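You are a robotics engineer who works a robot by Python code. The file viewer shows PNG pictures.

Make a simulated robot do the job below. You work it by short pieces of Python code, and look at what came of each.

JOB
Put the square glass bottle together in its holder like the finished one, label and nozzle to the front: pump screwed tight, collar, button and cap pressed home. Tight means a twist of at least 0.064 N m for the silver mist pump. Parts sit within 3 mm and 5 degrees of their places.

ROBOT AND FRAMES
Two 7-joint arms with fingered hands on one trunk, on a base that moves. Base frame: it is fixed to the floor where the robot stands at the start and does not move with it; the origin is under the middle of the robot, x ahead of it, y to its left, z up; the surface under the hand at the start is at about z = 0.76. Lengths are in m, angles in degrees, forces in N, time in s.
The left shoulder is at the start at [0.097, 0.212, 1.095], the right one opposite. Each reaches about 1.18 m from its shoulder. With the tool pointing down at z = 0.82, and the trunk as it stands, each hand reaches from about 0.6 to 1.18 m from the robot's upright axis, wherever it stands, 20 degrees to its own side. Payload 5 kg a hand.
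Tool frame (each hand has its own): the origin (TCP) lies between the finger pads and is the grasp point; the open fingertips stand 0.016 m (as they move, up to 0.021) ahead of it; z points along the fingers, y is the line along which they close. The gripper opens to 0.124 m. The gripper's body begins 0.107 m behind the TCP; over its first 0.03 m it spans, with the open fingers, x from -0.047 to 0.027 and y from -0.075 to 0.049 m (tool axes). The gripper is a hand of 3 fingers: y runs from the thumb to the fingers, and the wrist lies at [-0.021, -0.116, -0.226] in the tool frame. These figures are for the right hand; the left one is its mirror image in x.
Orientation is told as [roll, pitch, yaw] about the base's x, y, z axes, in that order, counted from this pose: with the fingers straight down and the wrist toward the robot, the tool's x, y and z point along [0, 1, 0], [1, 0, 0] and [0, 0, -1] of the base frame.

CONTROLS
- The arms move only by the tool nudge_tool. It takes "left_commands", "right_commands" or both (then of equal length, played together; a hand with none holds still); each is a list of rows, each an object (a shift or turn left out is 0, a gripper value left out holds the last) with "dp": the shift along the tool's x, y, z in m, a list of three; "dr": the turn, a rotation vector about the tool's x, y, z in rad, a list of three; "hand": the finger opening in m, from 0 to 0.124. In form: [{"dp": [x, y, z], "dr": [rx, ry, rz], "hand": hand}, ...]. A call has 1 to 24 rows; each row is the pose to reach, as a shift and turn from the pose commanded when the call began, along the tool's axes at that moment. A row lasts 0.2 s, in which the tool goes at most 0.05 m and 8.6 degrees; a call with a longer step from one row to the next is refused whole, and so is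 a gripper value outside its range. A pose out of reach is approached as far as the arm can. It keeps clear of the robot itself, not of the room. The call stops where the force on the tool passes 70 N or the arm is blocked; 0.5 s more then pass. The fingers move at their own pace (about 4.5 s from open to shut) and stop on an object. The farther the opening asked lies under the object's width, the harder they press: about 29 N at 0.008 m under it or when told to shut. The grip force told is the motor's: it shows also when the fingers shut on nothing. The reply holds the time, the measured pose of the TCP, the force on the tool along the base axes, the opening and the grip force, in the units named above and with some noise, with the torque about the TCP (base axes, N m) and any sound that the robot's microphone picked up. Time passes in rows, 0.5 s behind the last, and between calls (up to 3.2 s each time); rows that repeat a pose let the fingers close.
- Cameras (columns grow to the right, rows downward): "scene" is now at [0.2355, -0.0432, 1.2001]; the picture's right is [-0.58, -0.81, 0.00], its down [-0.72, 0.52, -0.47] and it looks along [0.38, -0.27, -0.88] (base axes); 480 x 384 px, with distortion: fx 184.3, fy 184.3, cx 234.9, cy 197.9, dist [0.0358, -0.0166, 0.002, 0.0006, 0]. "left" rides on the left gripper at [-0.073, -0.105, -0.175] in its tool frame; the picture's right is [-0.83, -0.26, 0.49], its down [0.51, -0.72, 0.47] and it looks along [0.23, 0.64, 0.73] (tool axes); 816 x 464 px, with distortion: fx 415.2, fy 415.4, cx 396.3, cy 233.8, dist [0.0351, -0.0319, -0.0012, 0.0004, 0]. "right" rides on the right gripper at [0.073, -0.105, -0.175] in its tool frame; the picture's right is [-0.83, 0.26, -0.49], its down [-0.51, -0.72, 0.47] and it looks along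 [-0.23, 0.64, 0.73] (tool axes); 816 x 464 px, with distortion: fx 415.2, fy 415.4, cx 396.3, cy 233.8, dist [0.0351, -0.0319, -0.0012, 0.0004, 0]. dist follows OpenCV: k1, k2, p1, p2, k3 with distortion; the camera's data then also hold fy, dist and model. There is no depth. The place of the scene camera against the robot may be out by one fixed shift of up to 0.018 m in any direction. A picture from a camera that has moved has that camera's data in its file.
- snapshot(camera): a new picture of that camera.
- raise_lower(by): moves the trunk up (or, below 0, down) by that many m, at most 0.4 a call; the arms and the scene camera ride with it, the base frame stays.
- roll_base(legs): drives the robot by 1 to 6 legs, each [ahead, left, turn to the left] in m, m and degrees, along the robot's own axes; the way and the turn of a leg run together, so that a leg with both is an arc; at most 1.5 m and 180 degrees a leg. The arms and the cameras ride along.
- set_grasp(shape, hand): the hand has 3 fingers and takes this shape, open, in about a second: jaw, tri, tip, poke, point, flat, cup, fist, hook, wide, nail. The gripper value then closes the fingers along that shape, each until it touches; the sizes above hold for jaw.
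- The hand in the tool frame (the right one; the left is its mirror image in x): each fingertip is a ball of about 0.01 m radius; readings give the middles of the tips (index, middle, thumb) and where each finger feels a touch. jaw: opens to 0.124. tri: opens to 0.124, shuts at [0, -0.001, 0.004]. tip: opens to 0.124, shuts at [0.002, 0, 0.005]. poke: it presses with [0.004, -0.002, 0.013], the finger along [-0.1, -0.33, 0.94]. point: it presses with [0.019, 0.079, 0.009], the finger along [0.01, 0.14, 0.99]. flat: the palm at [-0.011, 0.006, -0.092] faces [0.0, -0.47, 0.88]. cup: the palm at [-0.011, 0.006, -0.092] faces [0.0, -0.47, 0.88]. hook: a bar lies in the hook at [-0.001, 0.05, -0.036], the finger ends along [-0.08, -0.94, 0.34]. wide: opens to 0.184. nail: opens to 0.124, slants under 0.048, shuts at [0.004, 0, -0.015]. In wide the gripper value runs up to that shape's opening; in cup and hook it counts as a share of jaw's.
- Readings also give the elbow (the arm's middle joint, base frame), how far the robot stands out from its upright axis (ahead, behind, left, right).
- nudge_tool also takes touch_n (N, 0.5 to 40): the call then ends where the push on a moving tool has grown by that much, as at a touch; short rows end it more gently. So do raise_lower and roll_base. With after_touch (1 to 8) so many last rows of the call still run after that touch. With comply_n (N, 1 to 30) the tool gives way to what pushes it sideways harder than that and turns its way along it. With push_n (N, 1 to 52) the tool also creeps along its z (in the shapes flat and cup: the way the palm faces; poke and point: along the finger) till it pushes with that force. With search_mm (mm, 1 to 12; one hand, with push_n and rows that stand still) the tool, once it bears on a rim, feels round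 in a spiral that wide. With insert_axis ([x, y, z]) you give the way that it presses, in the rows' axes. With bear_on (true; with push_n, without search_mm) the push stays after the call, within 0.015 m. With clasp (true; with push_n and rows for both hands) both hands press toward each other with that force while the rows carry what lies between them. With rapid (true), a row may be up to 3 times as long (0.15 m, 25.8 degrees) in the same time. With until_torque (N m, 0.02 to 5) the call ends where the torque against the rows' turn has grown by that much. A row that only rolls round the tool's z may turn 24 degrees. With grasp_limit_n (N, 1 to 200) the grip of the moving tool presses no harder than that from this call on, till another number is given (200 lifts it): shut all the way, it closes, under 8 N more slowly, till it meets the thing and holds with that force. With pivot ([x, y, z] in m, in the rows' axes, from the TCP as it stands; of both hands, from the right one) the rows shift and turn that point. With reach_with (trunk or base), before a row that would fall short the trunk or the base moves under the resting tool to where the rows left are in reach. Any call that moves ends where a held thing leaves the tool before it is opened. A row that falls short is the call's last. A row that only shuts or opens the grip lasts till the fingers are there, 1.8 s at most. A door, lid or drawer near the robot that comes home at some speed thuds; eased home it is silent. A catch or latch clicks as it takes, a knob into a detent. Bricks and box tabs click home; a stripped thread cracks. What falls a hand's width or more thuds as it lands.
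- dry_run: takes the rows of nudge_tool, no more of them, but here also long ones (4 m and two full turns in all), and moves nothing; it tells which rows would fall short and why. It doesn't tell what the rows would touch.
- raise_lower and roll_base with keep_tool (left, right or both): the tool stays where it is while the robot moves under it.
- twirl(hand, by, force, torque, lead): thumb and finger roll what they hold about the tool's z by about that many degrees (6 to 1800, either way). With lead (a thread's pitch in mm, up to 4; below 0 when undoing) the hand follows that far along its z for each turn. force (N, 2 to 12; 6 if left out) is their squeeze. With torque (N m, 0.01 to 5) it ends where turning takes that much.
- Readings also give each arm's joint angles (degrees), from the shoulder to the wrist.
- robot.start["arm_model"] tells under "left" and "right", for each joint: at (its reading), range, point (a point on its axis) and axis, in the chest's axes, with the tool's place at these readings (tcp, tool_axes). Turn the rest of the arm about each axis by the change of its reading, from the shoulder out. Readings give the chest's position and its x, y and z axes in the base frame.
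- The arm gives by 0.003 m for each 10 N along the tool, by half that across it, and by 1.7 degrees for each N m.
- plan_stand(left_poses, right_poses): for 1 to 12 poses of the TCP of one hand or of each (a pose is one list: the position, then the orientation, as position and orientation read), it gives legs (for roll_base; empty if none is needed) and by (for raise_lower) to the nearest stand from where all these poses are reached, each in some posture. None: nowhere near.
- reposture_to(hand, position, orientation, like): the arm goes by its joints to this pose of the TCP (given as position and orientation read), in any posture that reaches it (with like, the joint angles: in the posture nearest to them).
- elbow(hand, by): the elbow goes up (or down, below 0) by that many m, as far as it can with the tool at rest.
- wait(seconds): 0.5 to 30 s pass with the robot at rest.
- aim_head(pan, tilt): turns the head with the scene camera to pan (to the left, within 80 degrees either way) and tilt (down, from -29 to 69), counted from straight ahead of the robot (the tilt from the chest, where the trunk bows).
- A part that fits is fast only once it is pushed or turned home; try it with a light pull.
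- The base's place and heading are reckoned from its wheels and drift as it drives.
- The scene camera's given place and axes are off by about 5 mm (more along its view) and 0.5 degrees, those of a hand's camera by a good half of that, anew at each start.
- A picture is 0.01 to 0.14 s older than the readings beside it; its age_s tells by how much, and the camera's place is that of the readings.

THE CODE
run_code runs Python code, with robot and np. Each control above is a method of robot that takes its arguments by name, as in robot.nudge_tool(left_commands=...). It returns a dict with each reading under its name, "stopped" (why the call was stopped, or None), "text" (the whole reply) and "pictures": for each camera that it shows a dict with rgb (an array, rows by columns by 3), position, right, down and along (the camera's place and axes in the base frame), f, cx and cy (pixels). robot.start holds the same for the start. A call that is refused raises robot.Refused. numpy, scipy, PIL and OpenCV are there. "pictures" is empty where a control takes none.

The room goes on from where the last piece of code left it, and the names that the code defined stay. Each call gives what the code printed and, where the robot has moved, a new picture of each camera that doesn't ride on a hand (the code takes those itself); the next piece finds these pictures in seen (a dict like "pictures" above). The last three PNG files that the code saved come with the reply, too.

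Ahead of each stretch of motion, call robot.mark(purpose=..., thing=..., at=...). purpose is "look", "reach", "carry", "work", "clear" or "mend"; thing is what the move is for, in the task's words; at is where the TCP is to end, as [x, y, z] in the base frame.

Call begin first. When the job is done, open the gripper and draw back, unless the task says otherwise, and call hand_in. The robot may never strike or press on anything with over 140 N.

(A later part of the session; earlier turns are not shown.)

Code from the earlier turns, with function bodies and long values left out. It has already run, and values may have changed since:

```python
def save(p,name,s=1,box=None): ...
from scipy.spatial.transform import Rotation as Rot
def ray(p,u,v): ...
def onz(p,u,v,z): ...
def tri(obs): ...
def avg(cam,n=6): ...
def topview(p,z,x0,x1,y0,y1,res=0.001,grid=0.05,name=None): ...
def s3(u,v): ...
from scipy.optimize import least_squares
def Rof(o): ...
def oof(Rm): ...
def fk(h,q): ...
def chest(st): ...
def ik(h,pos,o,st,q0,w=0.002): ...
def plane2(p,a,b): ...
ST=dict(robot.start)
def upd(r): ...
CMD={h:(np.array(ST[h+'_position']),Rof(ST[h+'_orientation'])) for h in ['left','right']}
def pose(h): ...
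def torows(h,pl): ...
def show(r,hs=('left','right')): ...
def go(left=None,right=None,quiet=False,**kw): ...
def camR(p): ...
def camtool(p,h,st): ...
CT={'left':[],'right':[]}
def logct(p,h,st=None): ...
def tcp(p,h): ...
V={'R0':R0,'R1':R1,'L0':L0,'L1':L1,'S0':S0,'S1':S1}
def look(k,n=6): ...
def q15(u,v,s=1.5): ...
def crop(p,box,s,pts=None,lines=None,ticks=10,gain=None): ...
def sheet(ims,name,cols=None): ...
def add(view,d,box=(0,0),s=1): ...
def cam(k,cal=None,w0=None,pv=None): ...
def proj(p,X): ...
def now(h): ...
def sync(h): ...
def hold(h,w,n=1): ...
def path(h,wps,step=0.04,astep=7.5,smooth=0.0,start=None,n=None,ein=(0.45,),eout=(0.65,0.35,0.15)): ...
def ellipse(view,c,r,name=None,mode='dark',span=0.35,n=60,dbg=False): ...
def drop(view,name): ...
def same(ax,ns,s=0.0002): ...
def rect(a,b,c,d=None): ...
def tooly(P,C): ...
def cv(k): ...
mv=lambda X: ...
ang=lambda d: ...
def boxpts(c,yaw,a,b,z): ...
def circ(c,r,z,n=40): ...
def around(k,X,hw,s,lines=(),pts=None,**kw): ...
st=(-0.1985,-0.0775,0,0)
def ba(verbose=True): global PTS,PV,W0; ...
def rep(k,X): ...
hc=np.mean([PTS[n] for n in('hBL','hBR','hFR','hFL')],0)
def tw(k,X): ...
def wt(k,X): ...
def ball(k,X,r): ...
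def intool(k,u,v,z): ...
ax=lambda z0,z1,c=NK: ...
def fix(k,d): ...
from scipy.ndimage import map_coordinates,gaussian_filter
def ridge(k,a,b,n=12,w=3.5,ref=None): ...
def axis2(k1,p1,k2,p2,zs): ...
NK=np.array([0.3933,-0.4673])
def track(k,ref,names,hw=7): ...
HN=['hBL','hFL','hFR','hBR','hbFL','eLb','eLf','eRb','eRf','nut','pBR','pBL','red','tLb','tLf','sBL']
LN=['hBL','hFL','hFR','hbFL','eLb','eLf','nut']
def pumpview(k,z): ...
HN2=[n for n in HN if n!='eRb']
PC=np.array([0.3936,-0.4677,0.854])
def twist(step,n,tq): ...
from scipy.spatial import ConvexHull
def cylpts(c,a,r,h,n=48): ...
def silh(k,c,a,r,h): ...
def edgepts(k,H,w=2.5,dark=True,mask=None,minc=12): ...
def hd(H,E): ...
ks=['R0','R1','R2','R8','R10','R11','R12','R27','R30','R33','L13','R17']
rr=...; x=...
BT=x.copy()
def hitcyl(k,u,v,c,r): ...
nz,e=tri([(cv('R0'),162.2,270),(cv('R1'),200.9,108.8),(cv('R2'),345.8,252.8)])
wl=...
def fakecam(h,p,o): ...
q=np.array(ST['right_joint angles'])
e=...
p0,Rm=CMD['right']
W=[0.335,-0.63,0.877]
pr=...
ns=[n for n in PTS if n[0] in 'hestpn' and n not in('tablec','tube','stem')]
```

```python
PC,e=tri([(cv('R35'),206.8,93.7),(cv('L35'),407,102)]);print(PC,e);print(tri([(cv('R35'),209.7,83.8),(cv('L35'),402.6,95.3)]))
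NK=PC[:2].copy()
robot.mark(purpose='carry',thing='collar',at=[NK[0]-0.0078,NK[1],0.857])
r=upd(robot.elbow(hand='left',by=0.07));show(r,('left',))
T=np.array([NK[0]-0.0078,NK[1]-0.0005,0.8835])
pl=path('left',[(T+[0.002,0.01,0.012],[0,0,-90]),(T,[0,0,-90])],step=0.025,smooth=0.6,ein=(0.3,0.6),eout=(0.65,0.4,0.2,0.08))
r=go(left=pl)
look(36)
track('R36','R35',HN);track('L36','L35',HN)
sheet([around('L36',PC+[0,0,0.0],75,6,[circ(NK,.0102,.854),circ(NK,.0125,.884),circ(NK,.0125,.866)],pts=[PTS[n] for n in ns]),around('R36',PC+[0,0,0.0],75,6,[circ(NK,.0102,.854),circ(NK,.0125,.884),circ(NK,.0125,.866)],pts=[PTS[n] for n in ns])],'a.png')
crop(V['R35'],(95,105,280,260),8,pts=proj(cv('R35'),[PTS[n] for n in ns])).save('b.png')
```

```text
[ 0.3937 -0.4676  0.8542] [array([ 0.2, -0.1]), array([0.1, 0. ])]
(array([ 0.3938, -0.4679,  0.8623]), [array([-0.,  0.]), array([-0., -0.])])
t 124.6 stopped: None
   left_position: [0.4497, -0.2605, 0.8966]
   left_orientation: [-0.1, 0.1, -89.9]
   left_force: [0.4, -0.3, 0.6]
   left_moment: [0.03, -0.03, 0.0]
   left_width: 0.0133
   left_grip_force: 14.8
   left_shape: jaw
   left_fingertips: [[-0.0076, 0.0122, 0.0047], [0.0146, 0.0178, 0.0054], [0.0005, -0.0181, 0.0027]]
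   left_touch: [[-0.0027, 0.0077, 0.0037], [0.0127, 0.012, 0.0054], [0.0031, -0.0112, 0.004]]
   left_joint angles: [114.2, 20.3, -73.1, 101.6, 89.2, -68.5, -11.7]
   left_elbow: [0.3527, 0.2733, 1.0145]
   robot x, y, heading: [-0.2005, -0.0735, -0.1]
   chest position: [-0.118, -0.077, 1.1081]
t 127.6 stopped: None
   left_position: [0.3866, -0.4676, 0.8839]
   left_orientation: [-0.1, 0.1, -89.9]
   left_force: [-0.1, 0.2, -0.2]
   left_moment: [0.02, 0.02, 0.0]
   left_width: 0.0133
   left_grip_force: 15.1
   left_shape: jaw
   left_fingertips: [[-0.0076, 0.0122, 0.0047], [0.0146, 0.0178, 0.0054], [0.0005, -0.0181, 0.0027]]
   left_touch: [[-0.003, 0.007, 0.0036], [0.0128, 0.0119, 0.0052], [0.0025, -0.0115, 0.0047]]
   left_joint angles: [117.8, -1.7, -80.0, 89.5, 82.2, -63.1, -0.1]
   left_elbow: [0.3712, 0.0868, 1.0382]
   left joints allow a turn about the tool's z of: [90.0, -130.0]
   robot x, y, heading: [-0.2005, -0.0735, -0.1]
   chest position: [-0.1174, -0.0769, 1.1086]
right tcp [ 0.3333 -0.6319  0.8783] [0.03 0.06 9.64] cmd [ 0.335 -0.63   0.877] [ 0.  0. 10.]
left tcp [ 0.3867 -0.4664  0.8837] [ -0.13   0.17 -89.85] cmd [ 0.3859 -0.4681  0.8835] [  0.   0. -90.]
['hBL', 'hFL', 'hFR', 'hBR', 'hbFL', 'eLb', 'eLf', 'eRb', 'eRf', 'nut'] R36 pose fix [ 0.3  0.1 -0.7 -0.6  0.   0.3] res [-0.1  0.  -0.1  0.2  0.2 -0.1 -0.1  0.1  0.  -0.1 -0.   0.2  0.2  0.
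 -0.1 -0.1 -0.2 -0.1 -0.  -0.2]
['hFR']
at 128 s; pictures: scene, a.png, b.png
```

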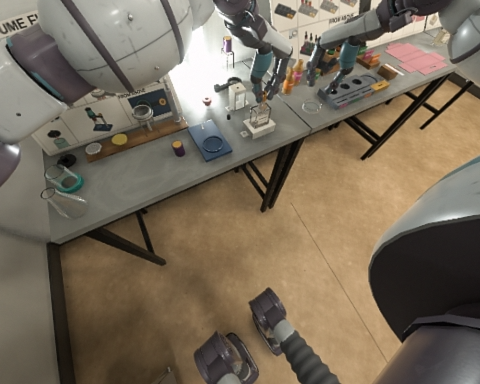

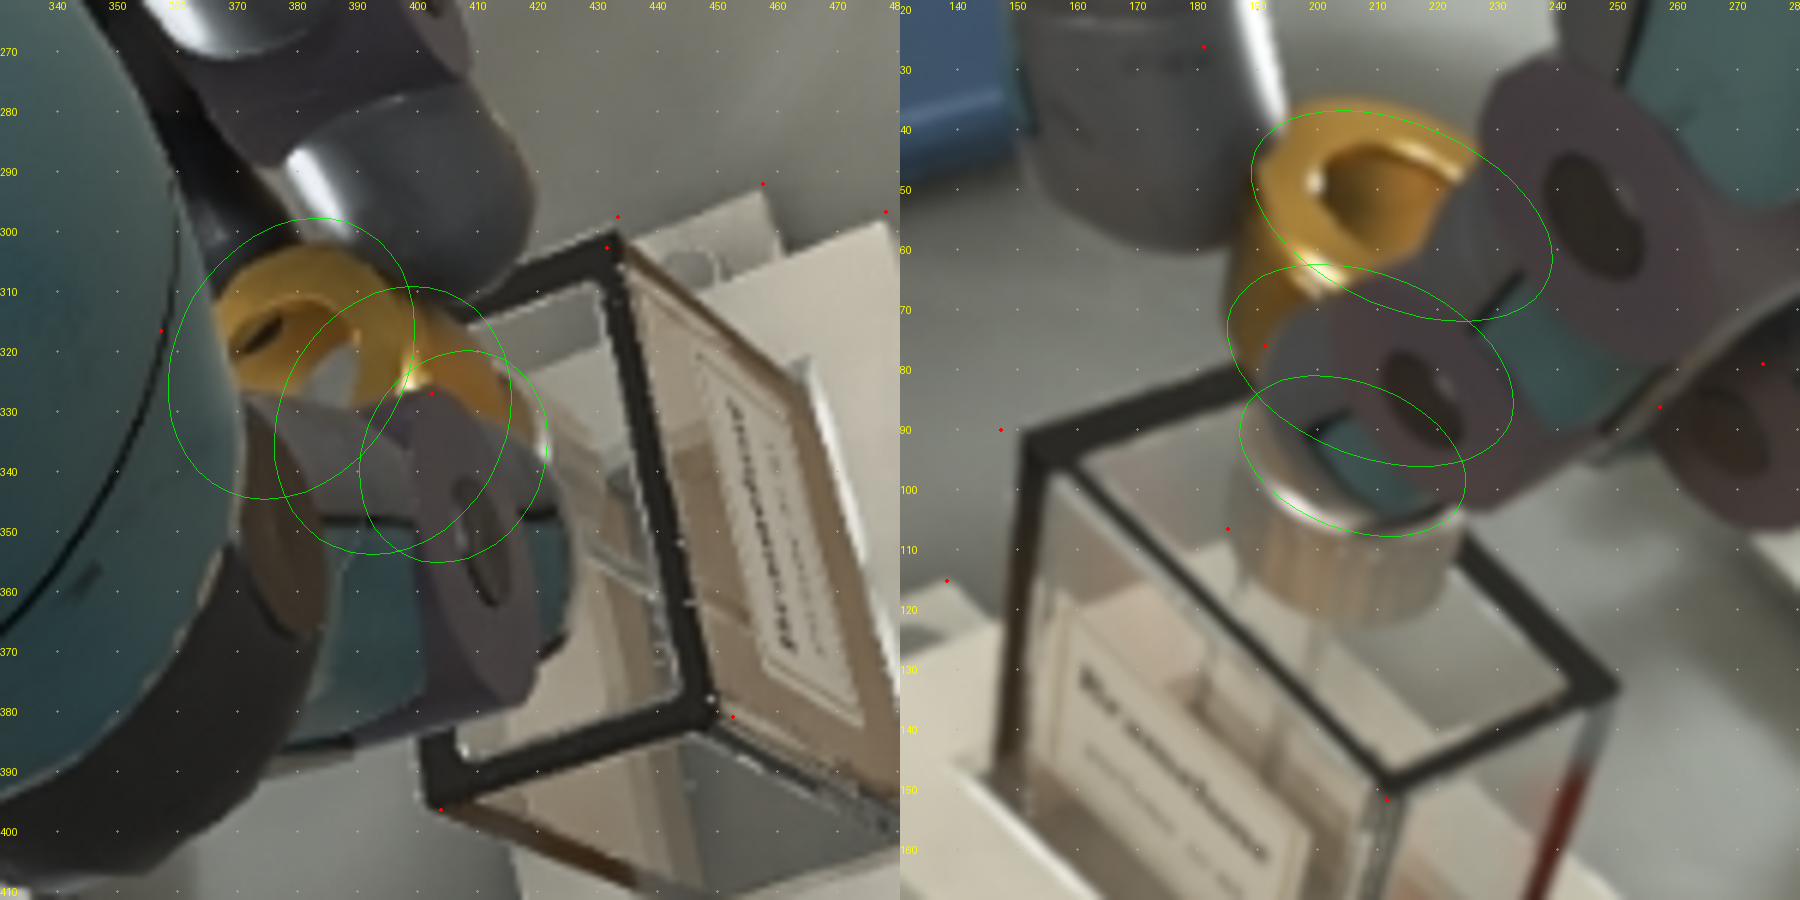

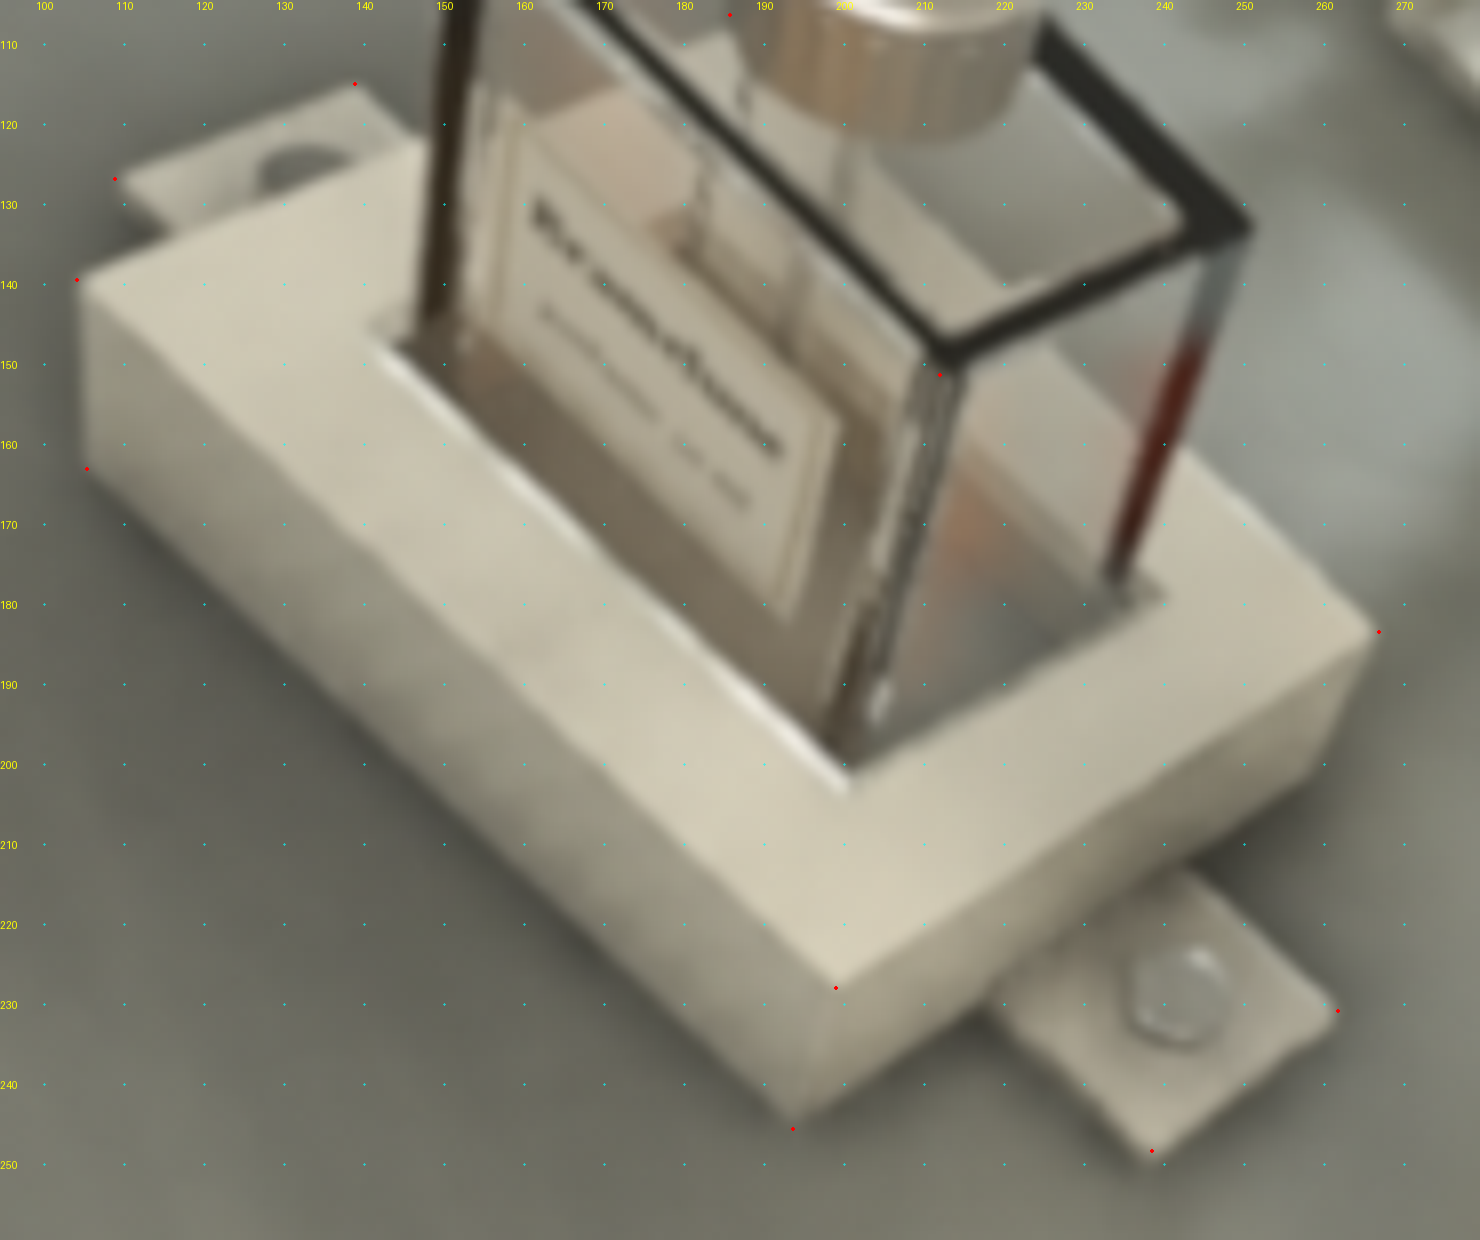

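```python
crop(V['L36'],(385,275,545,450),7,pts=proj(cv('L36'),[PTS[n] for n in ns])).save('a.png')
sheet([crop(V['L14'],(355,288,430,358),11,ticks=5,gain=(0,170)),crop(V['L36'],(355,288,430,358),11,ticks=5,gain=(0,170))],'b.png')
crop(V['R36'],(175,25,245,95),14,ticks=5).save('c.png')
```

```text
at 128 s; pictures: a.png, b.png, c.png
```

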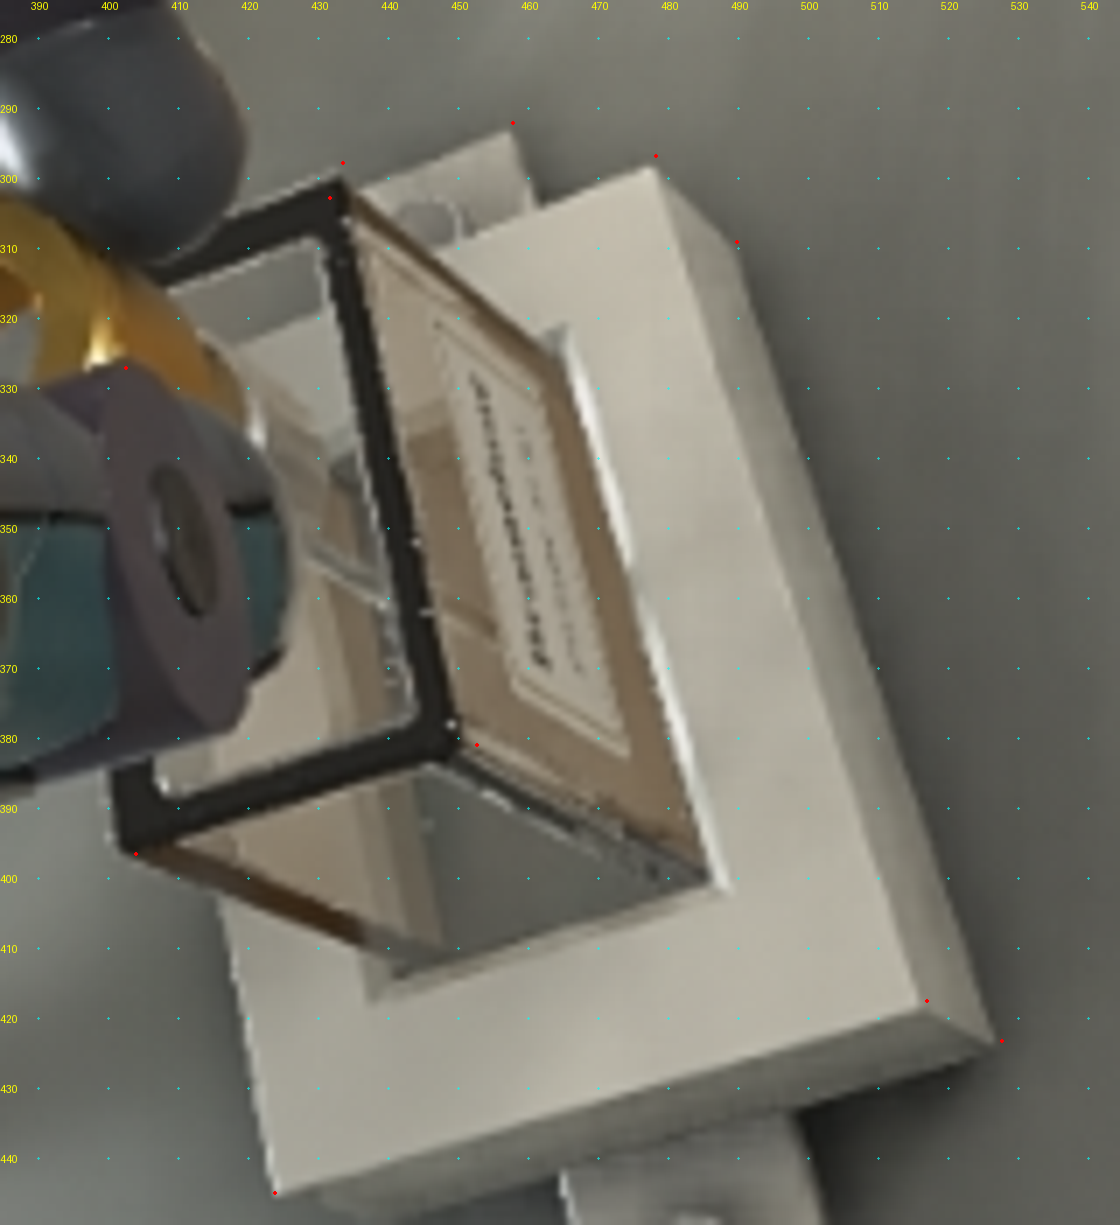

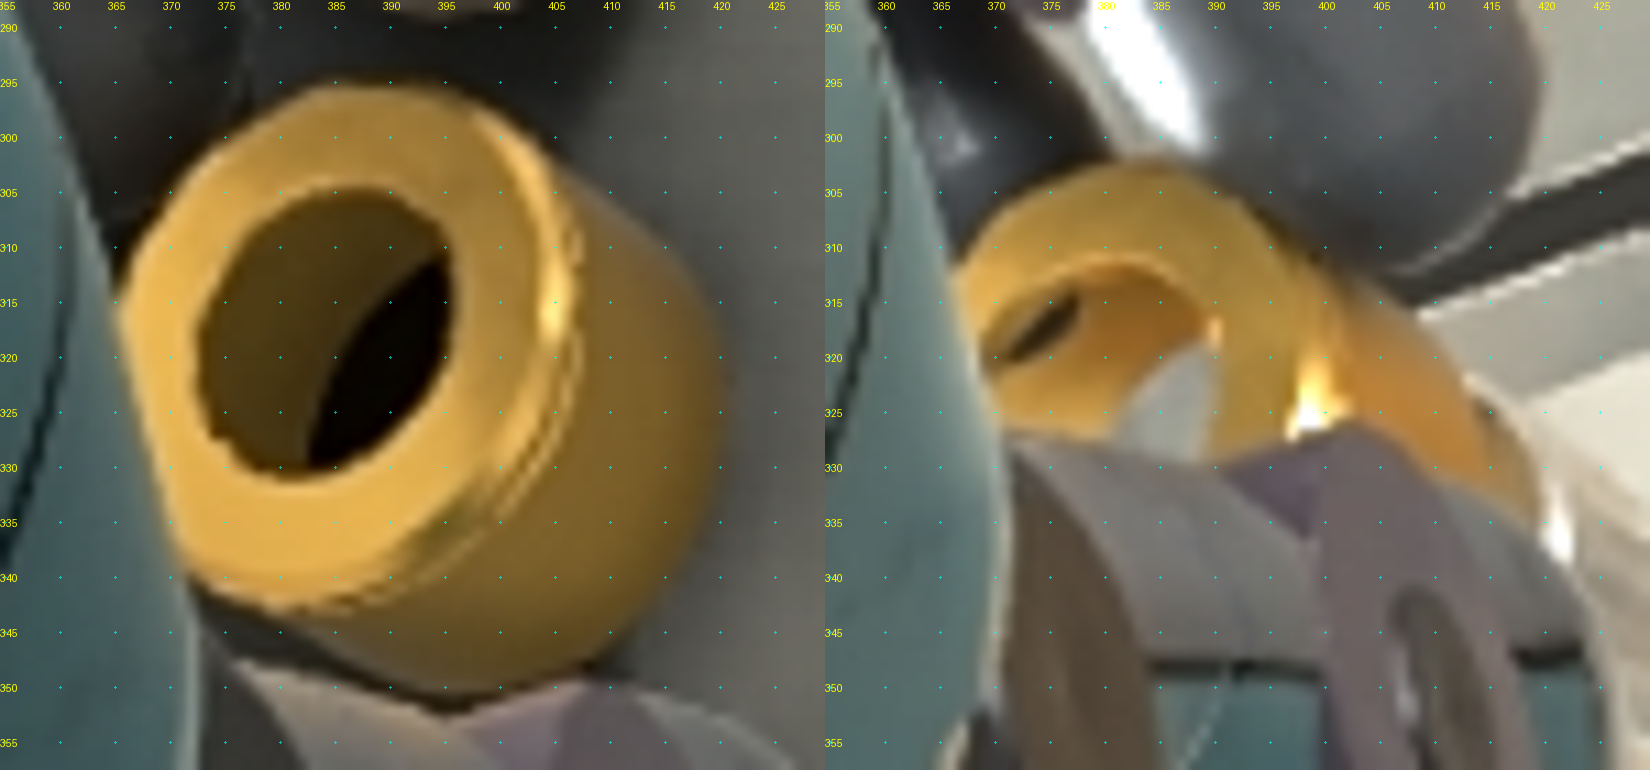

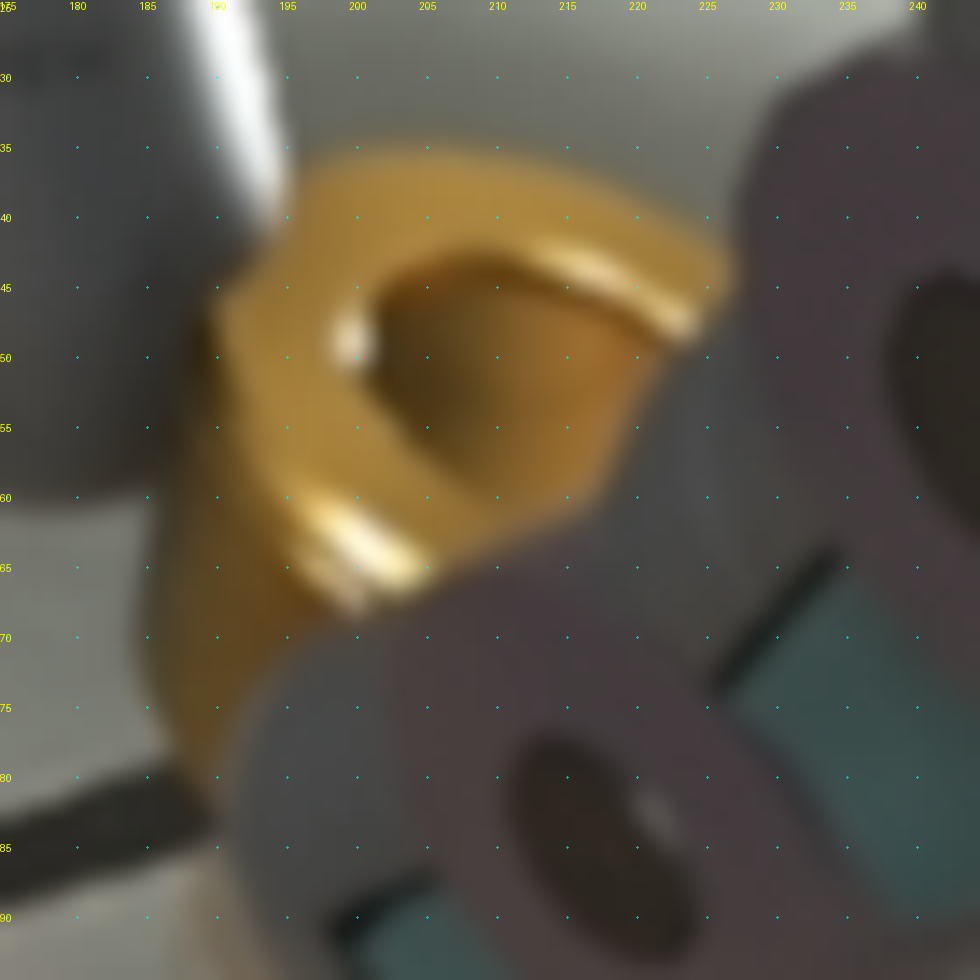

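```python
fix('L36',dict(hFR=(477.8,297.9),eRf=(457.6,293.2),hbFR=(489.3,310.5),hFL=(516,418),hbFL=(527.3,424),hBL=(423.4,445.8)))
cc,e=tri([(cv('L36'),378,324.8),(cv('R36'),213.5,52.7)]);print(cc,e,wt('L36',cc),cc[:2]-NK)
CCT=wt('L36',cc)
sheet([around(k,cc-[0,0,.01],38,11,[circ(cc,.0071,cc[2]),circ(cc,.0127,cc[2]-.001),circ(cc,.0127,cc[2]-.0172)],ticks=5) for k in('L36','R36')],'a.png')
```

```text
L36 pose fix [-0.8  0.5  0.4 -0.2  0.7 -0.4] res [-0.  -0.  -0.2 -0.1  0.1 -0.5  0.3  0.4 -0.2  0.1  0.1 -0.1]
[ 0.3944 -0.4662  0.8837] [array([0.1, 0. ]), array([ 0.1, -0.1])] [0.0087 0.0003 0.0004] [0.0007 0.0013]
at 128 s; pictures: a.png
```

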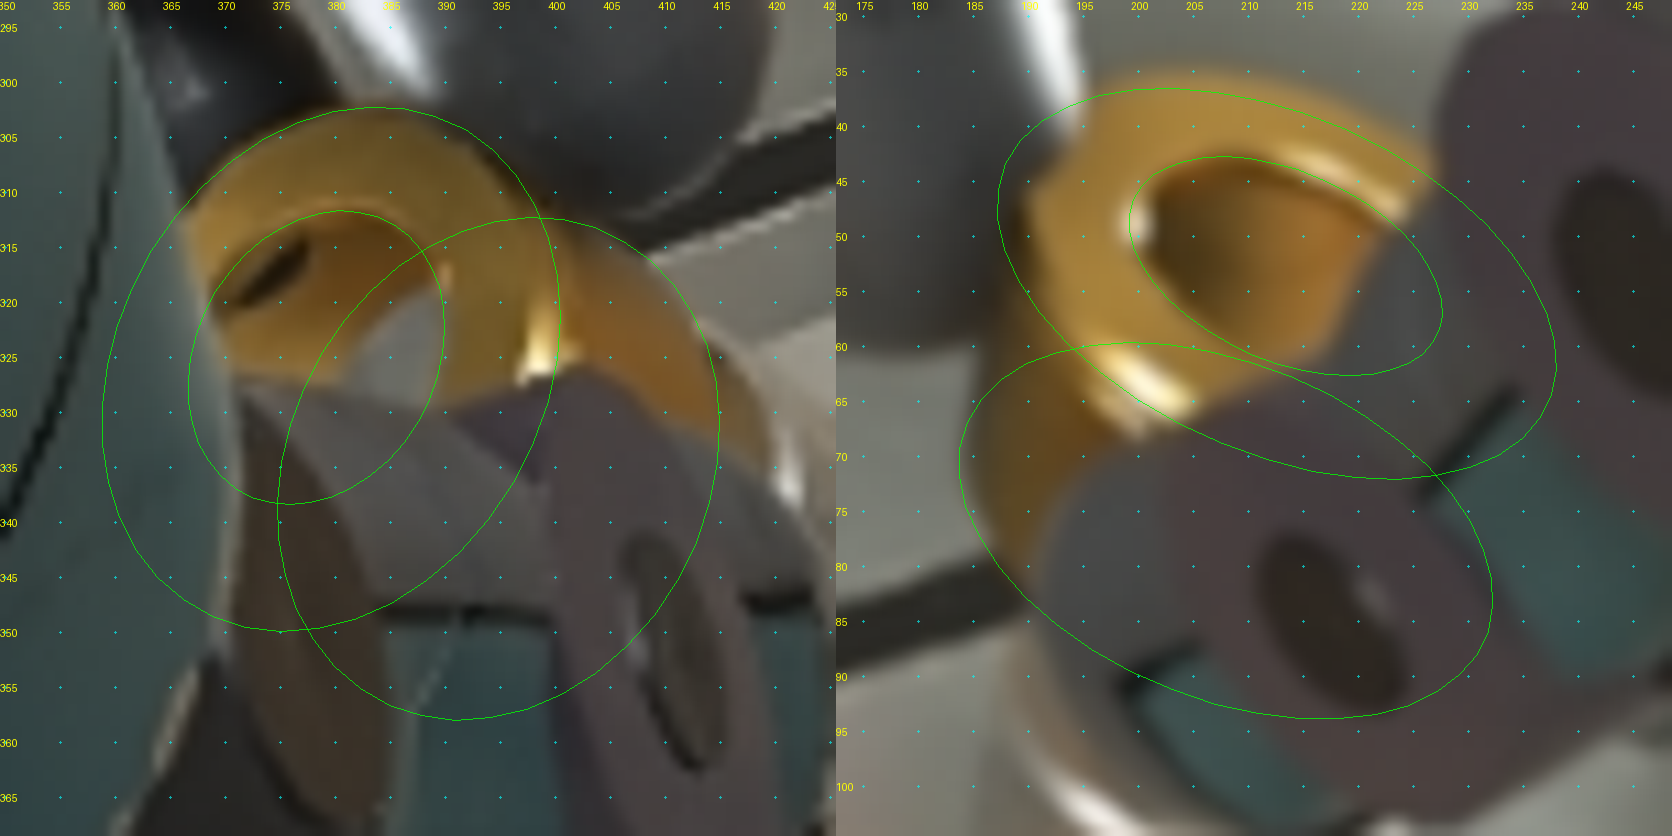

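```python
p0,Rm=CMD['left']
r=go(left=path('left',[(p0+[-0.0007,-0.0007,-0.010],Rm)],n=3,ein=(),eout=(0.6,0.2)))
look(37)
LN2=['hBL','hFL','hFR','hbFL','hbFR','eRf'];RN2=['hFL','hFR','hBR','hbFL','hbFR','eLb','eLf','eRb','eRf','nut']
track('R37','R35',RN2);track('L37','L36',LN2)
cc=tw('L37',CCT);print(cc,cc[:2]-NK)
def colview(k,cc): sheet([around(c+str(k),cc-[0,0,.012],45,9,[circ(cc,.0071,cc[2]),circ(cc,.0127,cc[2]-.001),circ(cc,.0127,cc[2]-.0172)],ticks=5) for c in 'LR'],'a.png')
colview(37,cc)
```

```text
t 128.4 stopped: None
   left_position: [0.386, -0.4665, 0.8752]
   left_orientation: [-0.1, 0.0, -89.9]
   left_force: [-1.0, -0.2, 0.0]
   left_moment: [0.03, 0.0, 0.0]
   left_width: 0.0133
   left_grip_force: 15.4
   left_shape: jaw
   left_fingertips: [[-0.0076, 0.0122, 0.0047], [0.0146, 0.0178, 0.0054], [0.0005, -0.0181, 0.0027]]
   left_touch: [[-0.0036, 0.0066, 0.0035], [0.013, 0.0128, 0.0054], [0.0017, -0.011, 0.004]]
   left_joint angles: [117.1, -1.6, -80.4, 89.7, 81.4, -62.6, 0.0]
   left_elbow: [0.3716, 0.0849, 1.0323]
   left joints allow a turn about the tool's z of: [90.0, -130.0]
   robot x, y, heading: [-0.2005, -0.0735, -0.1]
   chest position: [-0.1173, -0.0769, 1.1084]
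right tcp [ 0.3333 -0.6319  0.8781] [0.04 0.09 9.64] cmd [ 0.335 -0.63   0.877] [ 0.  0. 10.]
left tcp [ 0.3853 -0.4679  0.8747] [ -0.12   0.11 -89.96] cmd [ 0.3852 -0.4688  0.8735] [  0.   0. -90.]
['hFL', 'hFR', 'hBR', 'hbFL', 'hbFR', 'eLb', 'eLf', 'eRb', 'eRf', 'nut'] R37 pose fix [ 0.3  0.  -0.6 -0.6  0.1  0.5] res [-0.1  0.2  0.1 -0.1 -0.   0.1 -0.1 -0.3  0.2 -0.  -0.1  0.2  0.2  0.2
 -0.  -0.1 -0.2 -0.  -0.1 -0.2]
['hBL', 'hFL', 'hFR', 'hbFL', 'hbFR', 'eRf'] L37 pose fix [-0.5  1.4 -0.5  1.5  0.6  0.5] res [-0.  -0.1  0.1  0.  -0.2 -0.1  0.3 -0.   0.5  0.5 -0.6 -0.1]
[ 0.3934 -0.4665  0.8736] [-0.0003  0.0011]
at 128 s; pictures: scene, a.png
```

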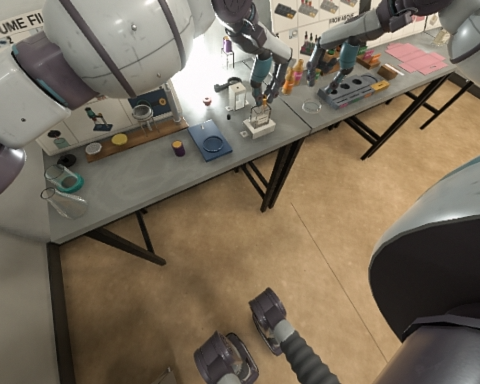

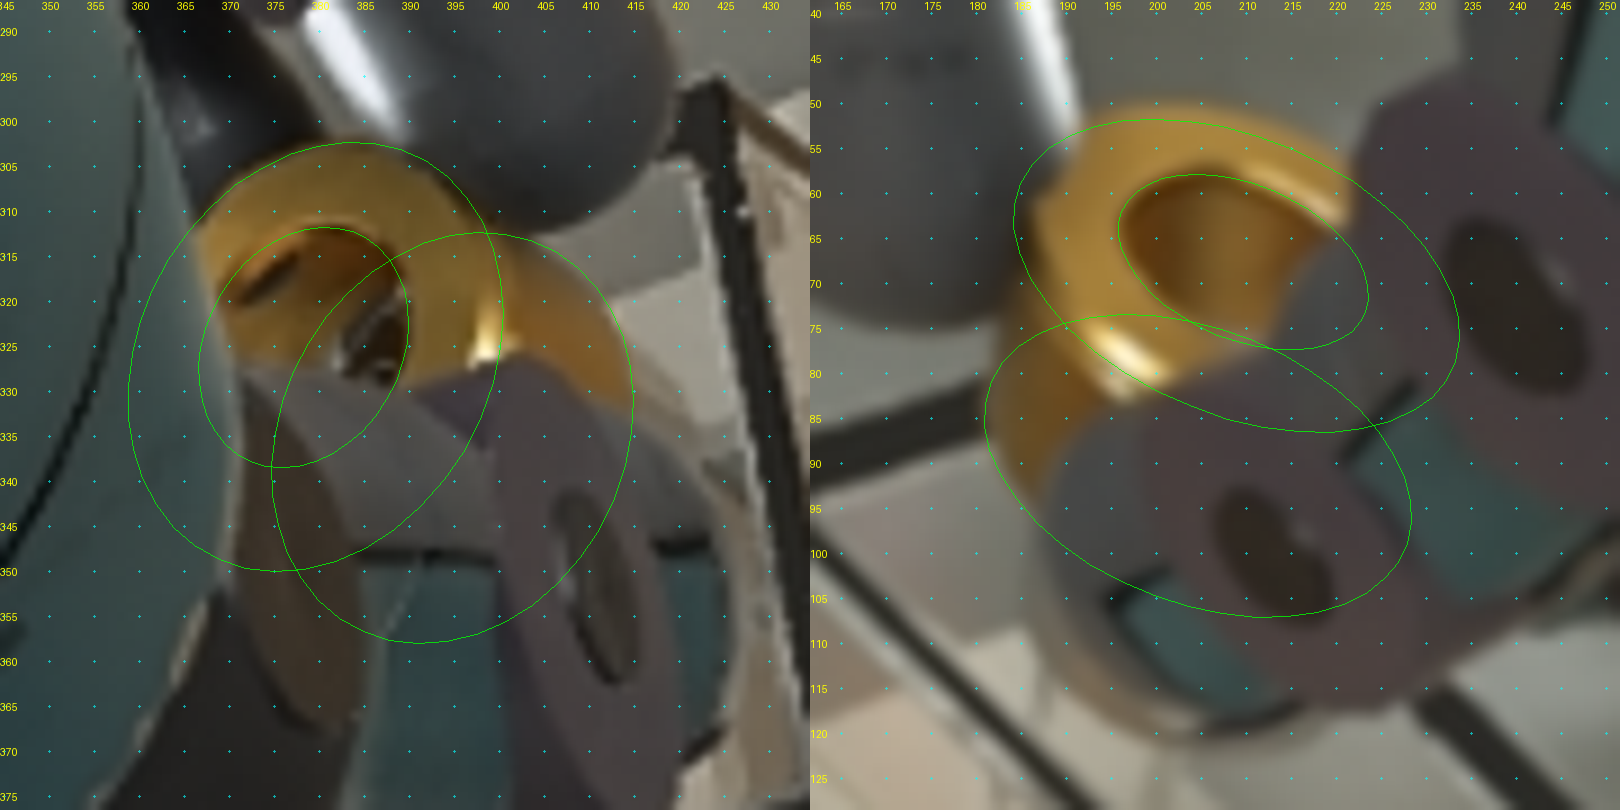

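```python
p0,Rm=CMD['left']
rows=[(p0+[0.0002,-0.001,-dz],Rm,None) for dz in [0.0003,0.0008]+list(np.arange(0.0016,0.018,0.001))]
r=go(left=rows,touch_n=4)
look(38)
track('R38','R35',RN2);track('L38','L36',LN2)
cc=tw('L38',CCT);print(cc,cc[:2]-NK);colview(38,cc)
```

```text
t 132.6 stopped: None
   left_position: [0.3854, -0.4676, 0.8587]
   left_orientation: [-0.1, 0.0, -89.9]
   left_force: [0.1, 0.0, 2.5]
   left_moment: [-0.01, 0.0, -0.02]
   left_width: 0.0138
   left_grip_force: 15.3
   left_shape: jaw
   left_fingertips: [[-0.0086, 0.0118, 0.0045], [0.0146, 0.0178, 0.0054], [-0.0015, -0.0183, 0.0025]]
   left_touch: [[-0.0031, 0.0067, 0.0035], [0.0122, 0.0123, 0.0052], [0.0017, -0.0112, 0.0035]]
   left_joint angles: [115.9, -1.7, -81.1, 89.5, 80.3, -61.9, -0.3]
   left_elbow: [0.3703, 0.085, 1.021]
   left joints allow a turn about the tool's z of: [90.0, -130.0]
   robot x, y, heading: [-0.2004, -0.0735, -0.1]
   chest position: [-0.1173, -0.0769, 1.1085]
right tcp [ 0.3333 -0.6319  0.8781] [0.03 0.08 9.64] cmd [ 0.335 -0.63   0.877] [ 0.  0. 10.]
left tcp [ 0.3849 -0.4694  0.8586] [ -0.23   0.04 -89.94] cmd [ 0.3854 -0.4698  0.8559] [  0.   0. -90.]
['hFL', 'hFR', 'hBR', 'hbFL', 'hbFR', 'eLb', 'eLf', 'eRb', 'eRf', 'nut'] R38 pose fix [ 0.3  0.1 -0.6 -0.7  0.   0.8] res [-0.1  0.2  0.2  0.  -0.1 -0.1 -0.  -0.2  0.1 -0.1 -0.1  0.2  0.2  0.2
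 -0.  -0.2 -0.1 -0.  -0.1 -0.1]
['hBL', 'hFL', 'hFR', 'hbFL', 'hbFR', 'eRf'] L38 pose fix [-0.   1.7 -0.2  1.6  0.1  0.5] res [-0.2 -0.1  0.  -0.1 -0.3  0.2  0.3  0.2  0.2  0.1 -0.  -0.1]
[ 0.3936 -0.4677  0.8578] [-0.0001 -0.0001]
at 133 s; pictures: scene, a.png
```

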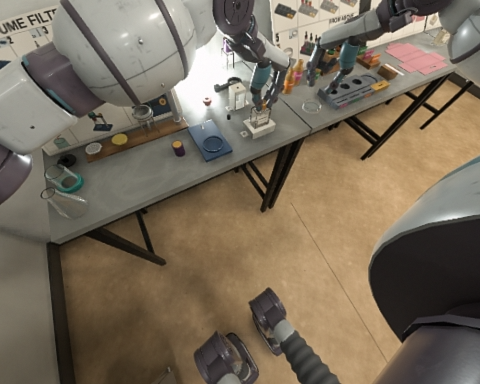

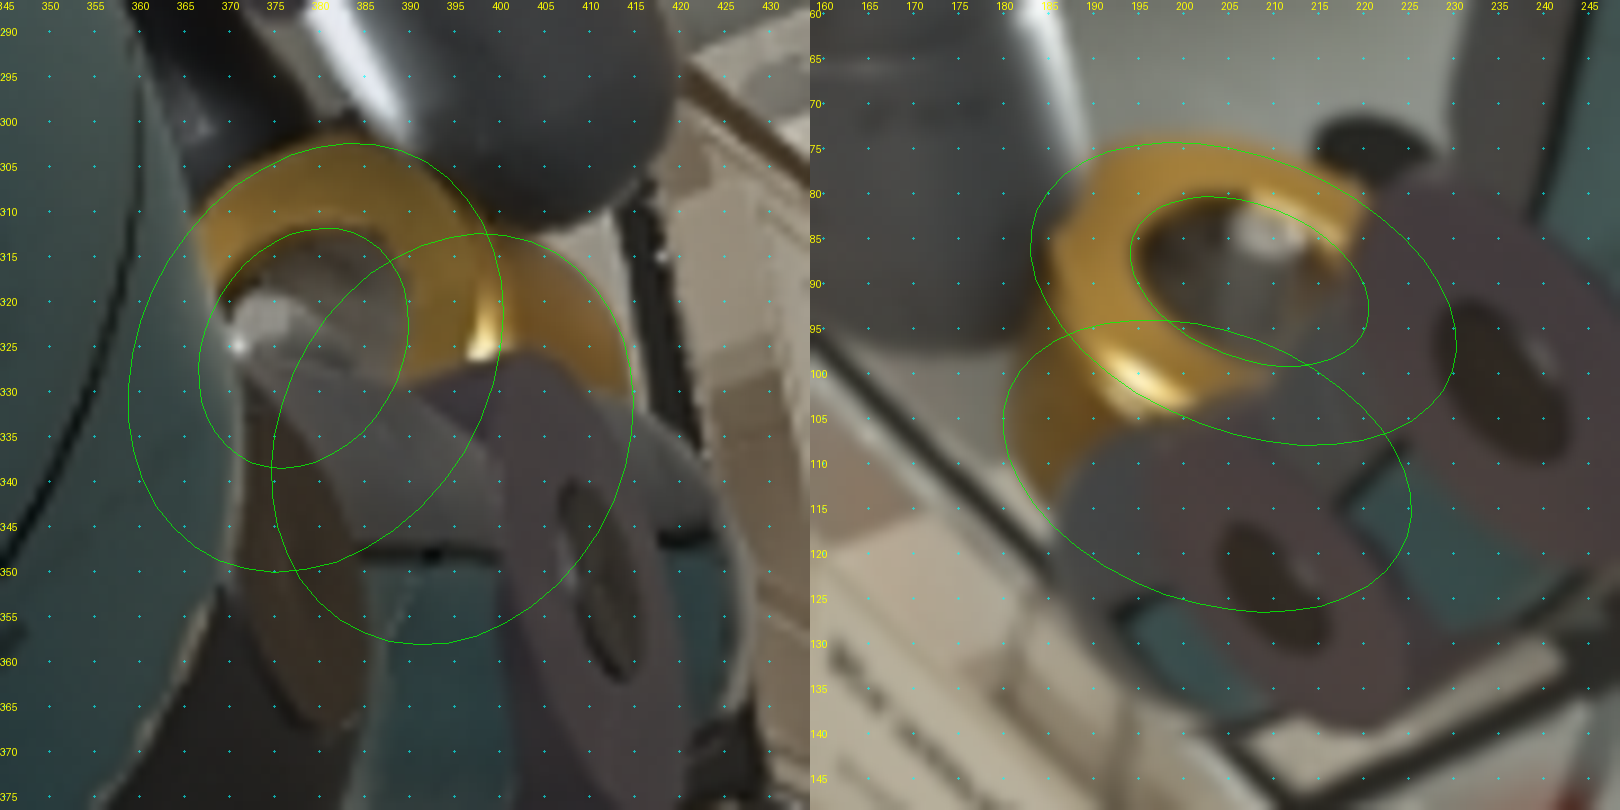

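```python
robot.mark(purpose='work',thing='collar',at=[0.385,-0.4695,0.8555])
PL=CMD['left']
r=go(left=hold('left',None,8),push_n=18)
look(39)
track('R39','R35',RN2);track('L39','L38',LN2)
cc=tw('L39',CCT);print(cc,cc[:2]-NK);colview(39,np.r_[NK,0.856])
```

```text
t 134.3 stopped: None
   left_position: [0.3846, -0.4675, 0.8552]
   left_orientation: [0.1, 0.0, -90.0]
   left_force: [1.3, 2.3, 17.0]
   left_mean force: [0.92, 0.69, 14.08]
   left_moment: [0.16, -0.07, -0.03]
   left_width: 0.0142
   left_grip_force: 15.1
   left_shape: jaw
   left_fingertips: [[-0.0089, 0.0088, 0.0039], [0.017, 0.0189, 0.0049], [-0.0005, -0.0188, 0.0037]]
   left_touch: [[-0.003, 0.0076, 0.0043], [0.0137, 0.0128, 0.0071], [0.0001, -0.0152, 0.0074]]
   left_joint angles: [115.6, -1.7, -81.3, 89.5, 80.0, -61.9, -0.4]
   left_elbow: [0.3691, 0.0871, 1.0194]
   left joints allow a turn about the tool's z of: [90.0, -130.0]
   robot x, y, heading: [-0.2005, -0.0735, -0.1]
   chest position: [-0.1186, -0.0773, 1.1088]
   heard: snap
right tcp [ 0.3329 -0.6305  0.8778] [0.01 0.08 9.64] cmd [ 0.335 -0.63   0.877] [ 0.  0. 10.]
left tcp [ 0.3847 -0.4677  0.855 ] [  0.07   0.07 -89.97] cmd [ 0.3846 -0.4675  0.8552] [  0.1   0.  -90. ]
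['hFL', 'hFR', 'hBR', 'hbFL', 'hbFR', 'eLb', 'eLf', 'eRb', 'eRf', 'nut'] R39 pose fix [ 0.  -0.6  0.3 -0.9 -0.4  0.4] res [-0.1  0.2 -0.1 -0.2 -0.2 -0.1 -0.1 -0.3  0.2  0.4 -0.1  0.1  0.1  0.
  0.1  0.2  0.3  0.1 -0.  -0.2]
['hBL', 'hFL', 'hFR', 'hbFL', 'hbFR', 'eRf'] L39 pose fix [-0.2  0.6  0.2  0.1  0.1 -0.2] res [-0.  -0.1  0.1  0.4  0.4  0.1  0.   0.1 -0.4 -0.7 -0.1  0.1]
[ 0.3931 -0.4674  0.8548] [-0.0006  0.0002]
at 134 s; pictures: scene, a.png
```

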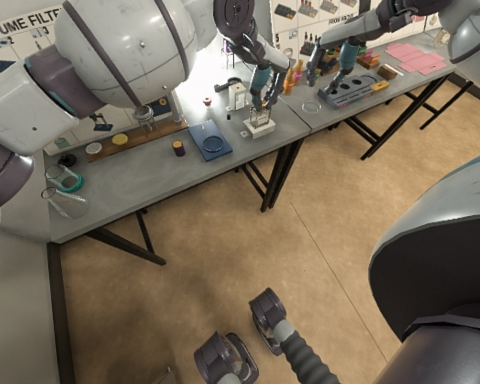

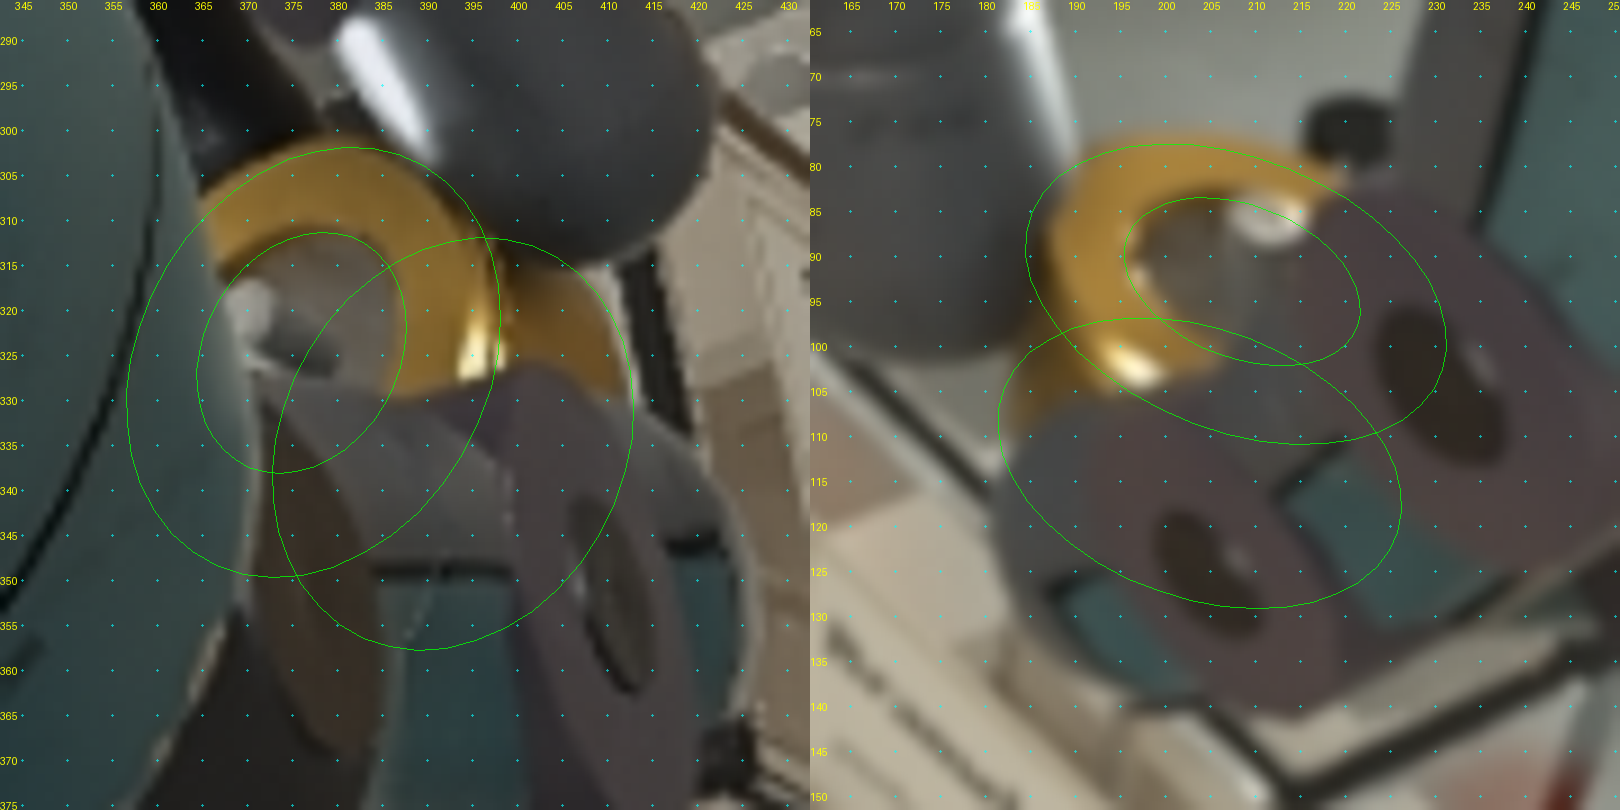

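```python
sync('left');p0,Rm=CMD['left']
r=go(left=[(p0+[0,0,z],Rm,None) for z in(0.002,0.004,0.006,0.0075,0.008,0.008,0.008)])
look(40)
track('R40','R35',RN2);track('L40','L38',LN2)
sheet([crop(V[k],(135,60,270,210),6) for k in('R38','R40')],'a.png');print(tw('L40',[0,0,0]))
```

```text
t 135.8 stopped: None
   left_position: [0.3848, -0.4679, 0.8557]
   left_orientation: [0.0, -0.1, -90.0]
   left_force: [-1.0, 0.8, 4.2]
   left_mean force: [-0.76, 0.42, 3.93]
   left_moment: [-0.06, -0.04, -0.04]
   left_width: 0.0139
   left_grip_force: 15.7
   left_shape: jaw
   left_fingertips: [[-0.0089, 0.0088, 0.0039], [0.017, 0.0189, 0.0049], [-0.0017, -0.0176, 0.003]]
   left_touch: [[-0.0015, 0.0079, 0.0042], [0.0131, 0.0121, 0.0055], [0.002, -0.0109, 0.0039]]
   left_joint angles: [115.6, -1.7, -81.1, 89.6, 80.0, -61.9, -0.4]
   left_elbow: [0.3662, 0.0832, 1.0172]
   left joints allow a turn about the tool's z of: [90.0, -130.0]
   robot x, y, heading: [-0.2005, -0.0735, -0.1]
   chest position: [-0.1182, -0.0784, 1.108]
right tcp [ 0.3339 -0.6319  0.8784] [0.02 0.03 9.66] cmd [ 0.335 -0.63   0.877] [ 0.  0. 10.]
left tcp [ 0.3832 -0.4694  0.8556] [ -0.07  -0.01 -89.98] cmd [ 0.3847 -0.4677  0.863 ] [  0.07   0.07 -89.97]
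['hFL', 'hFR', 'hBR', 'hbFL', 'hbFR', 'eLb', 'eLf', 'eRb', 'eRf', 'nut'] R40 pose fix [-0.3 -0.1 -0.5 -0.4  0.7  0.8] res [-0.   0.   0.2  0.1 -0.2 -0.1  0.1 -0.1  0.1 -0.1 -0.2  0.1  0.   0.
  0.2  0.2 -0.3  0.1 -0.1 -0.2]
['hBL', 'hFL', 'hFR', 'hbFL', 'hbFR', 'eRf'] L40 pose fix [ 1.1  1.8  0.1  0.9 -1.   0.8] res [ 0.1  0.  -0.1  0.1  0.1 -0.   0.   0.2 -0.1 -0.2 -0.3  0. ]
[ 0.3845 -0.4674  0.8557]
at 136 s; pictures: scene, a.png
```

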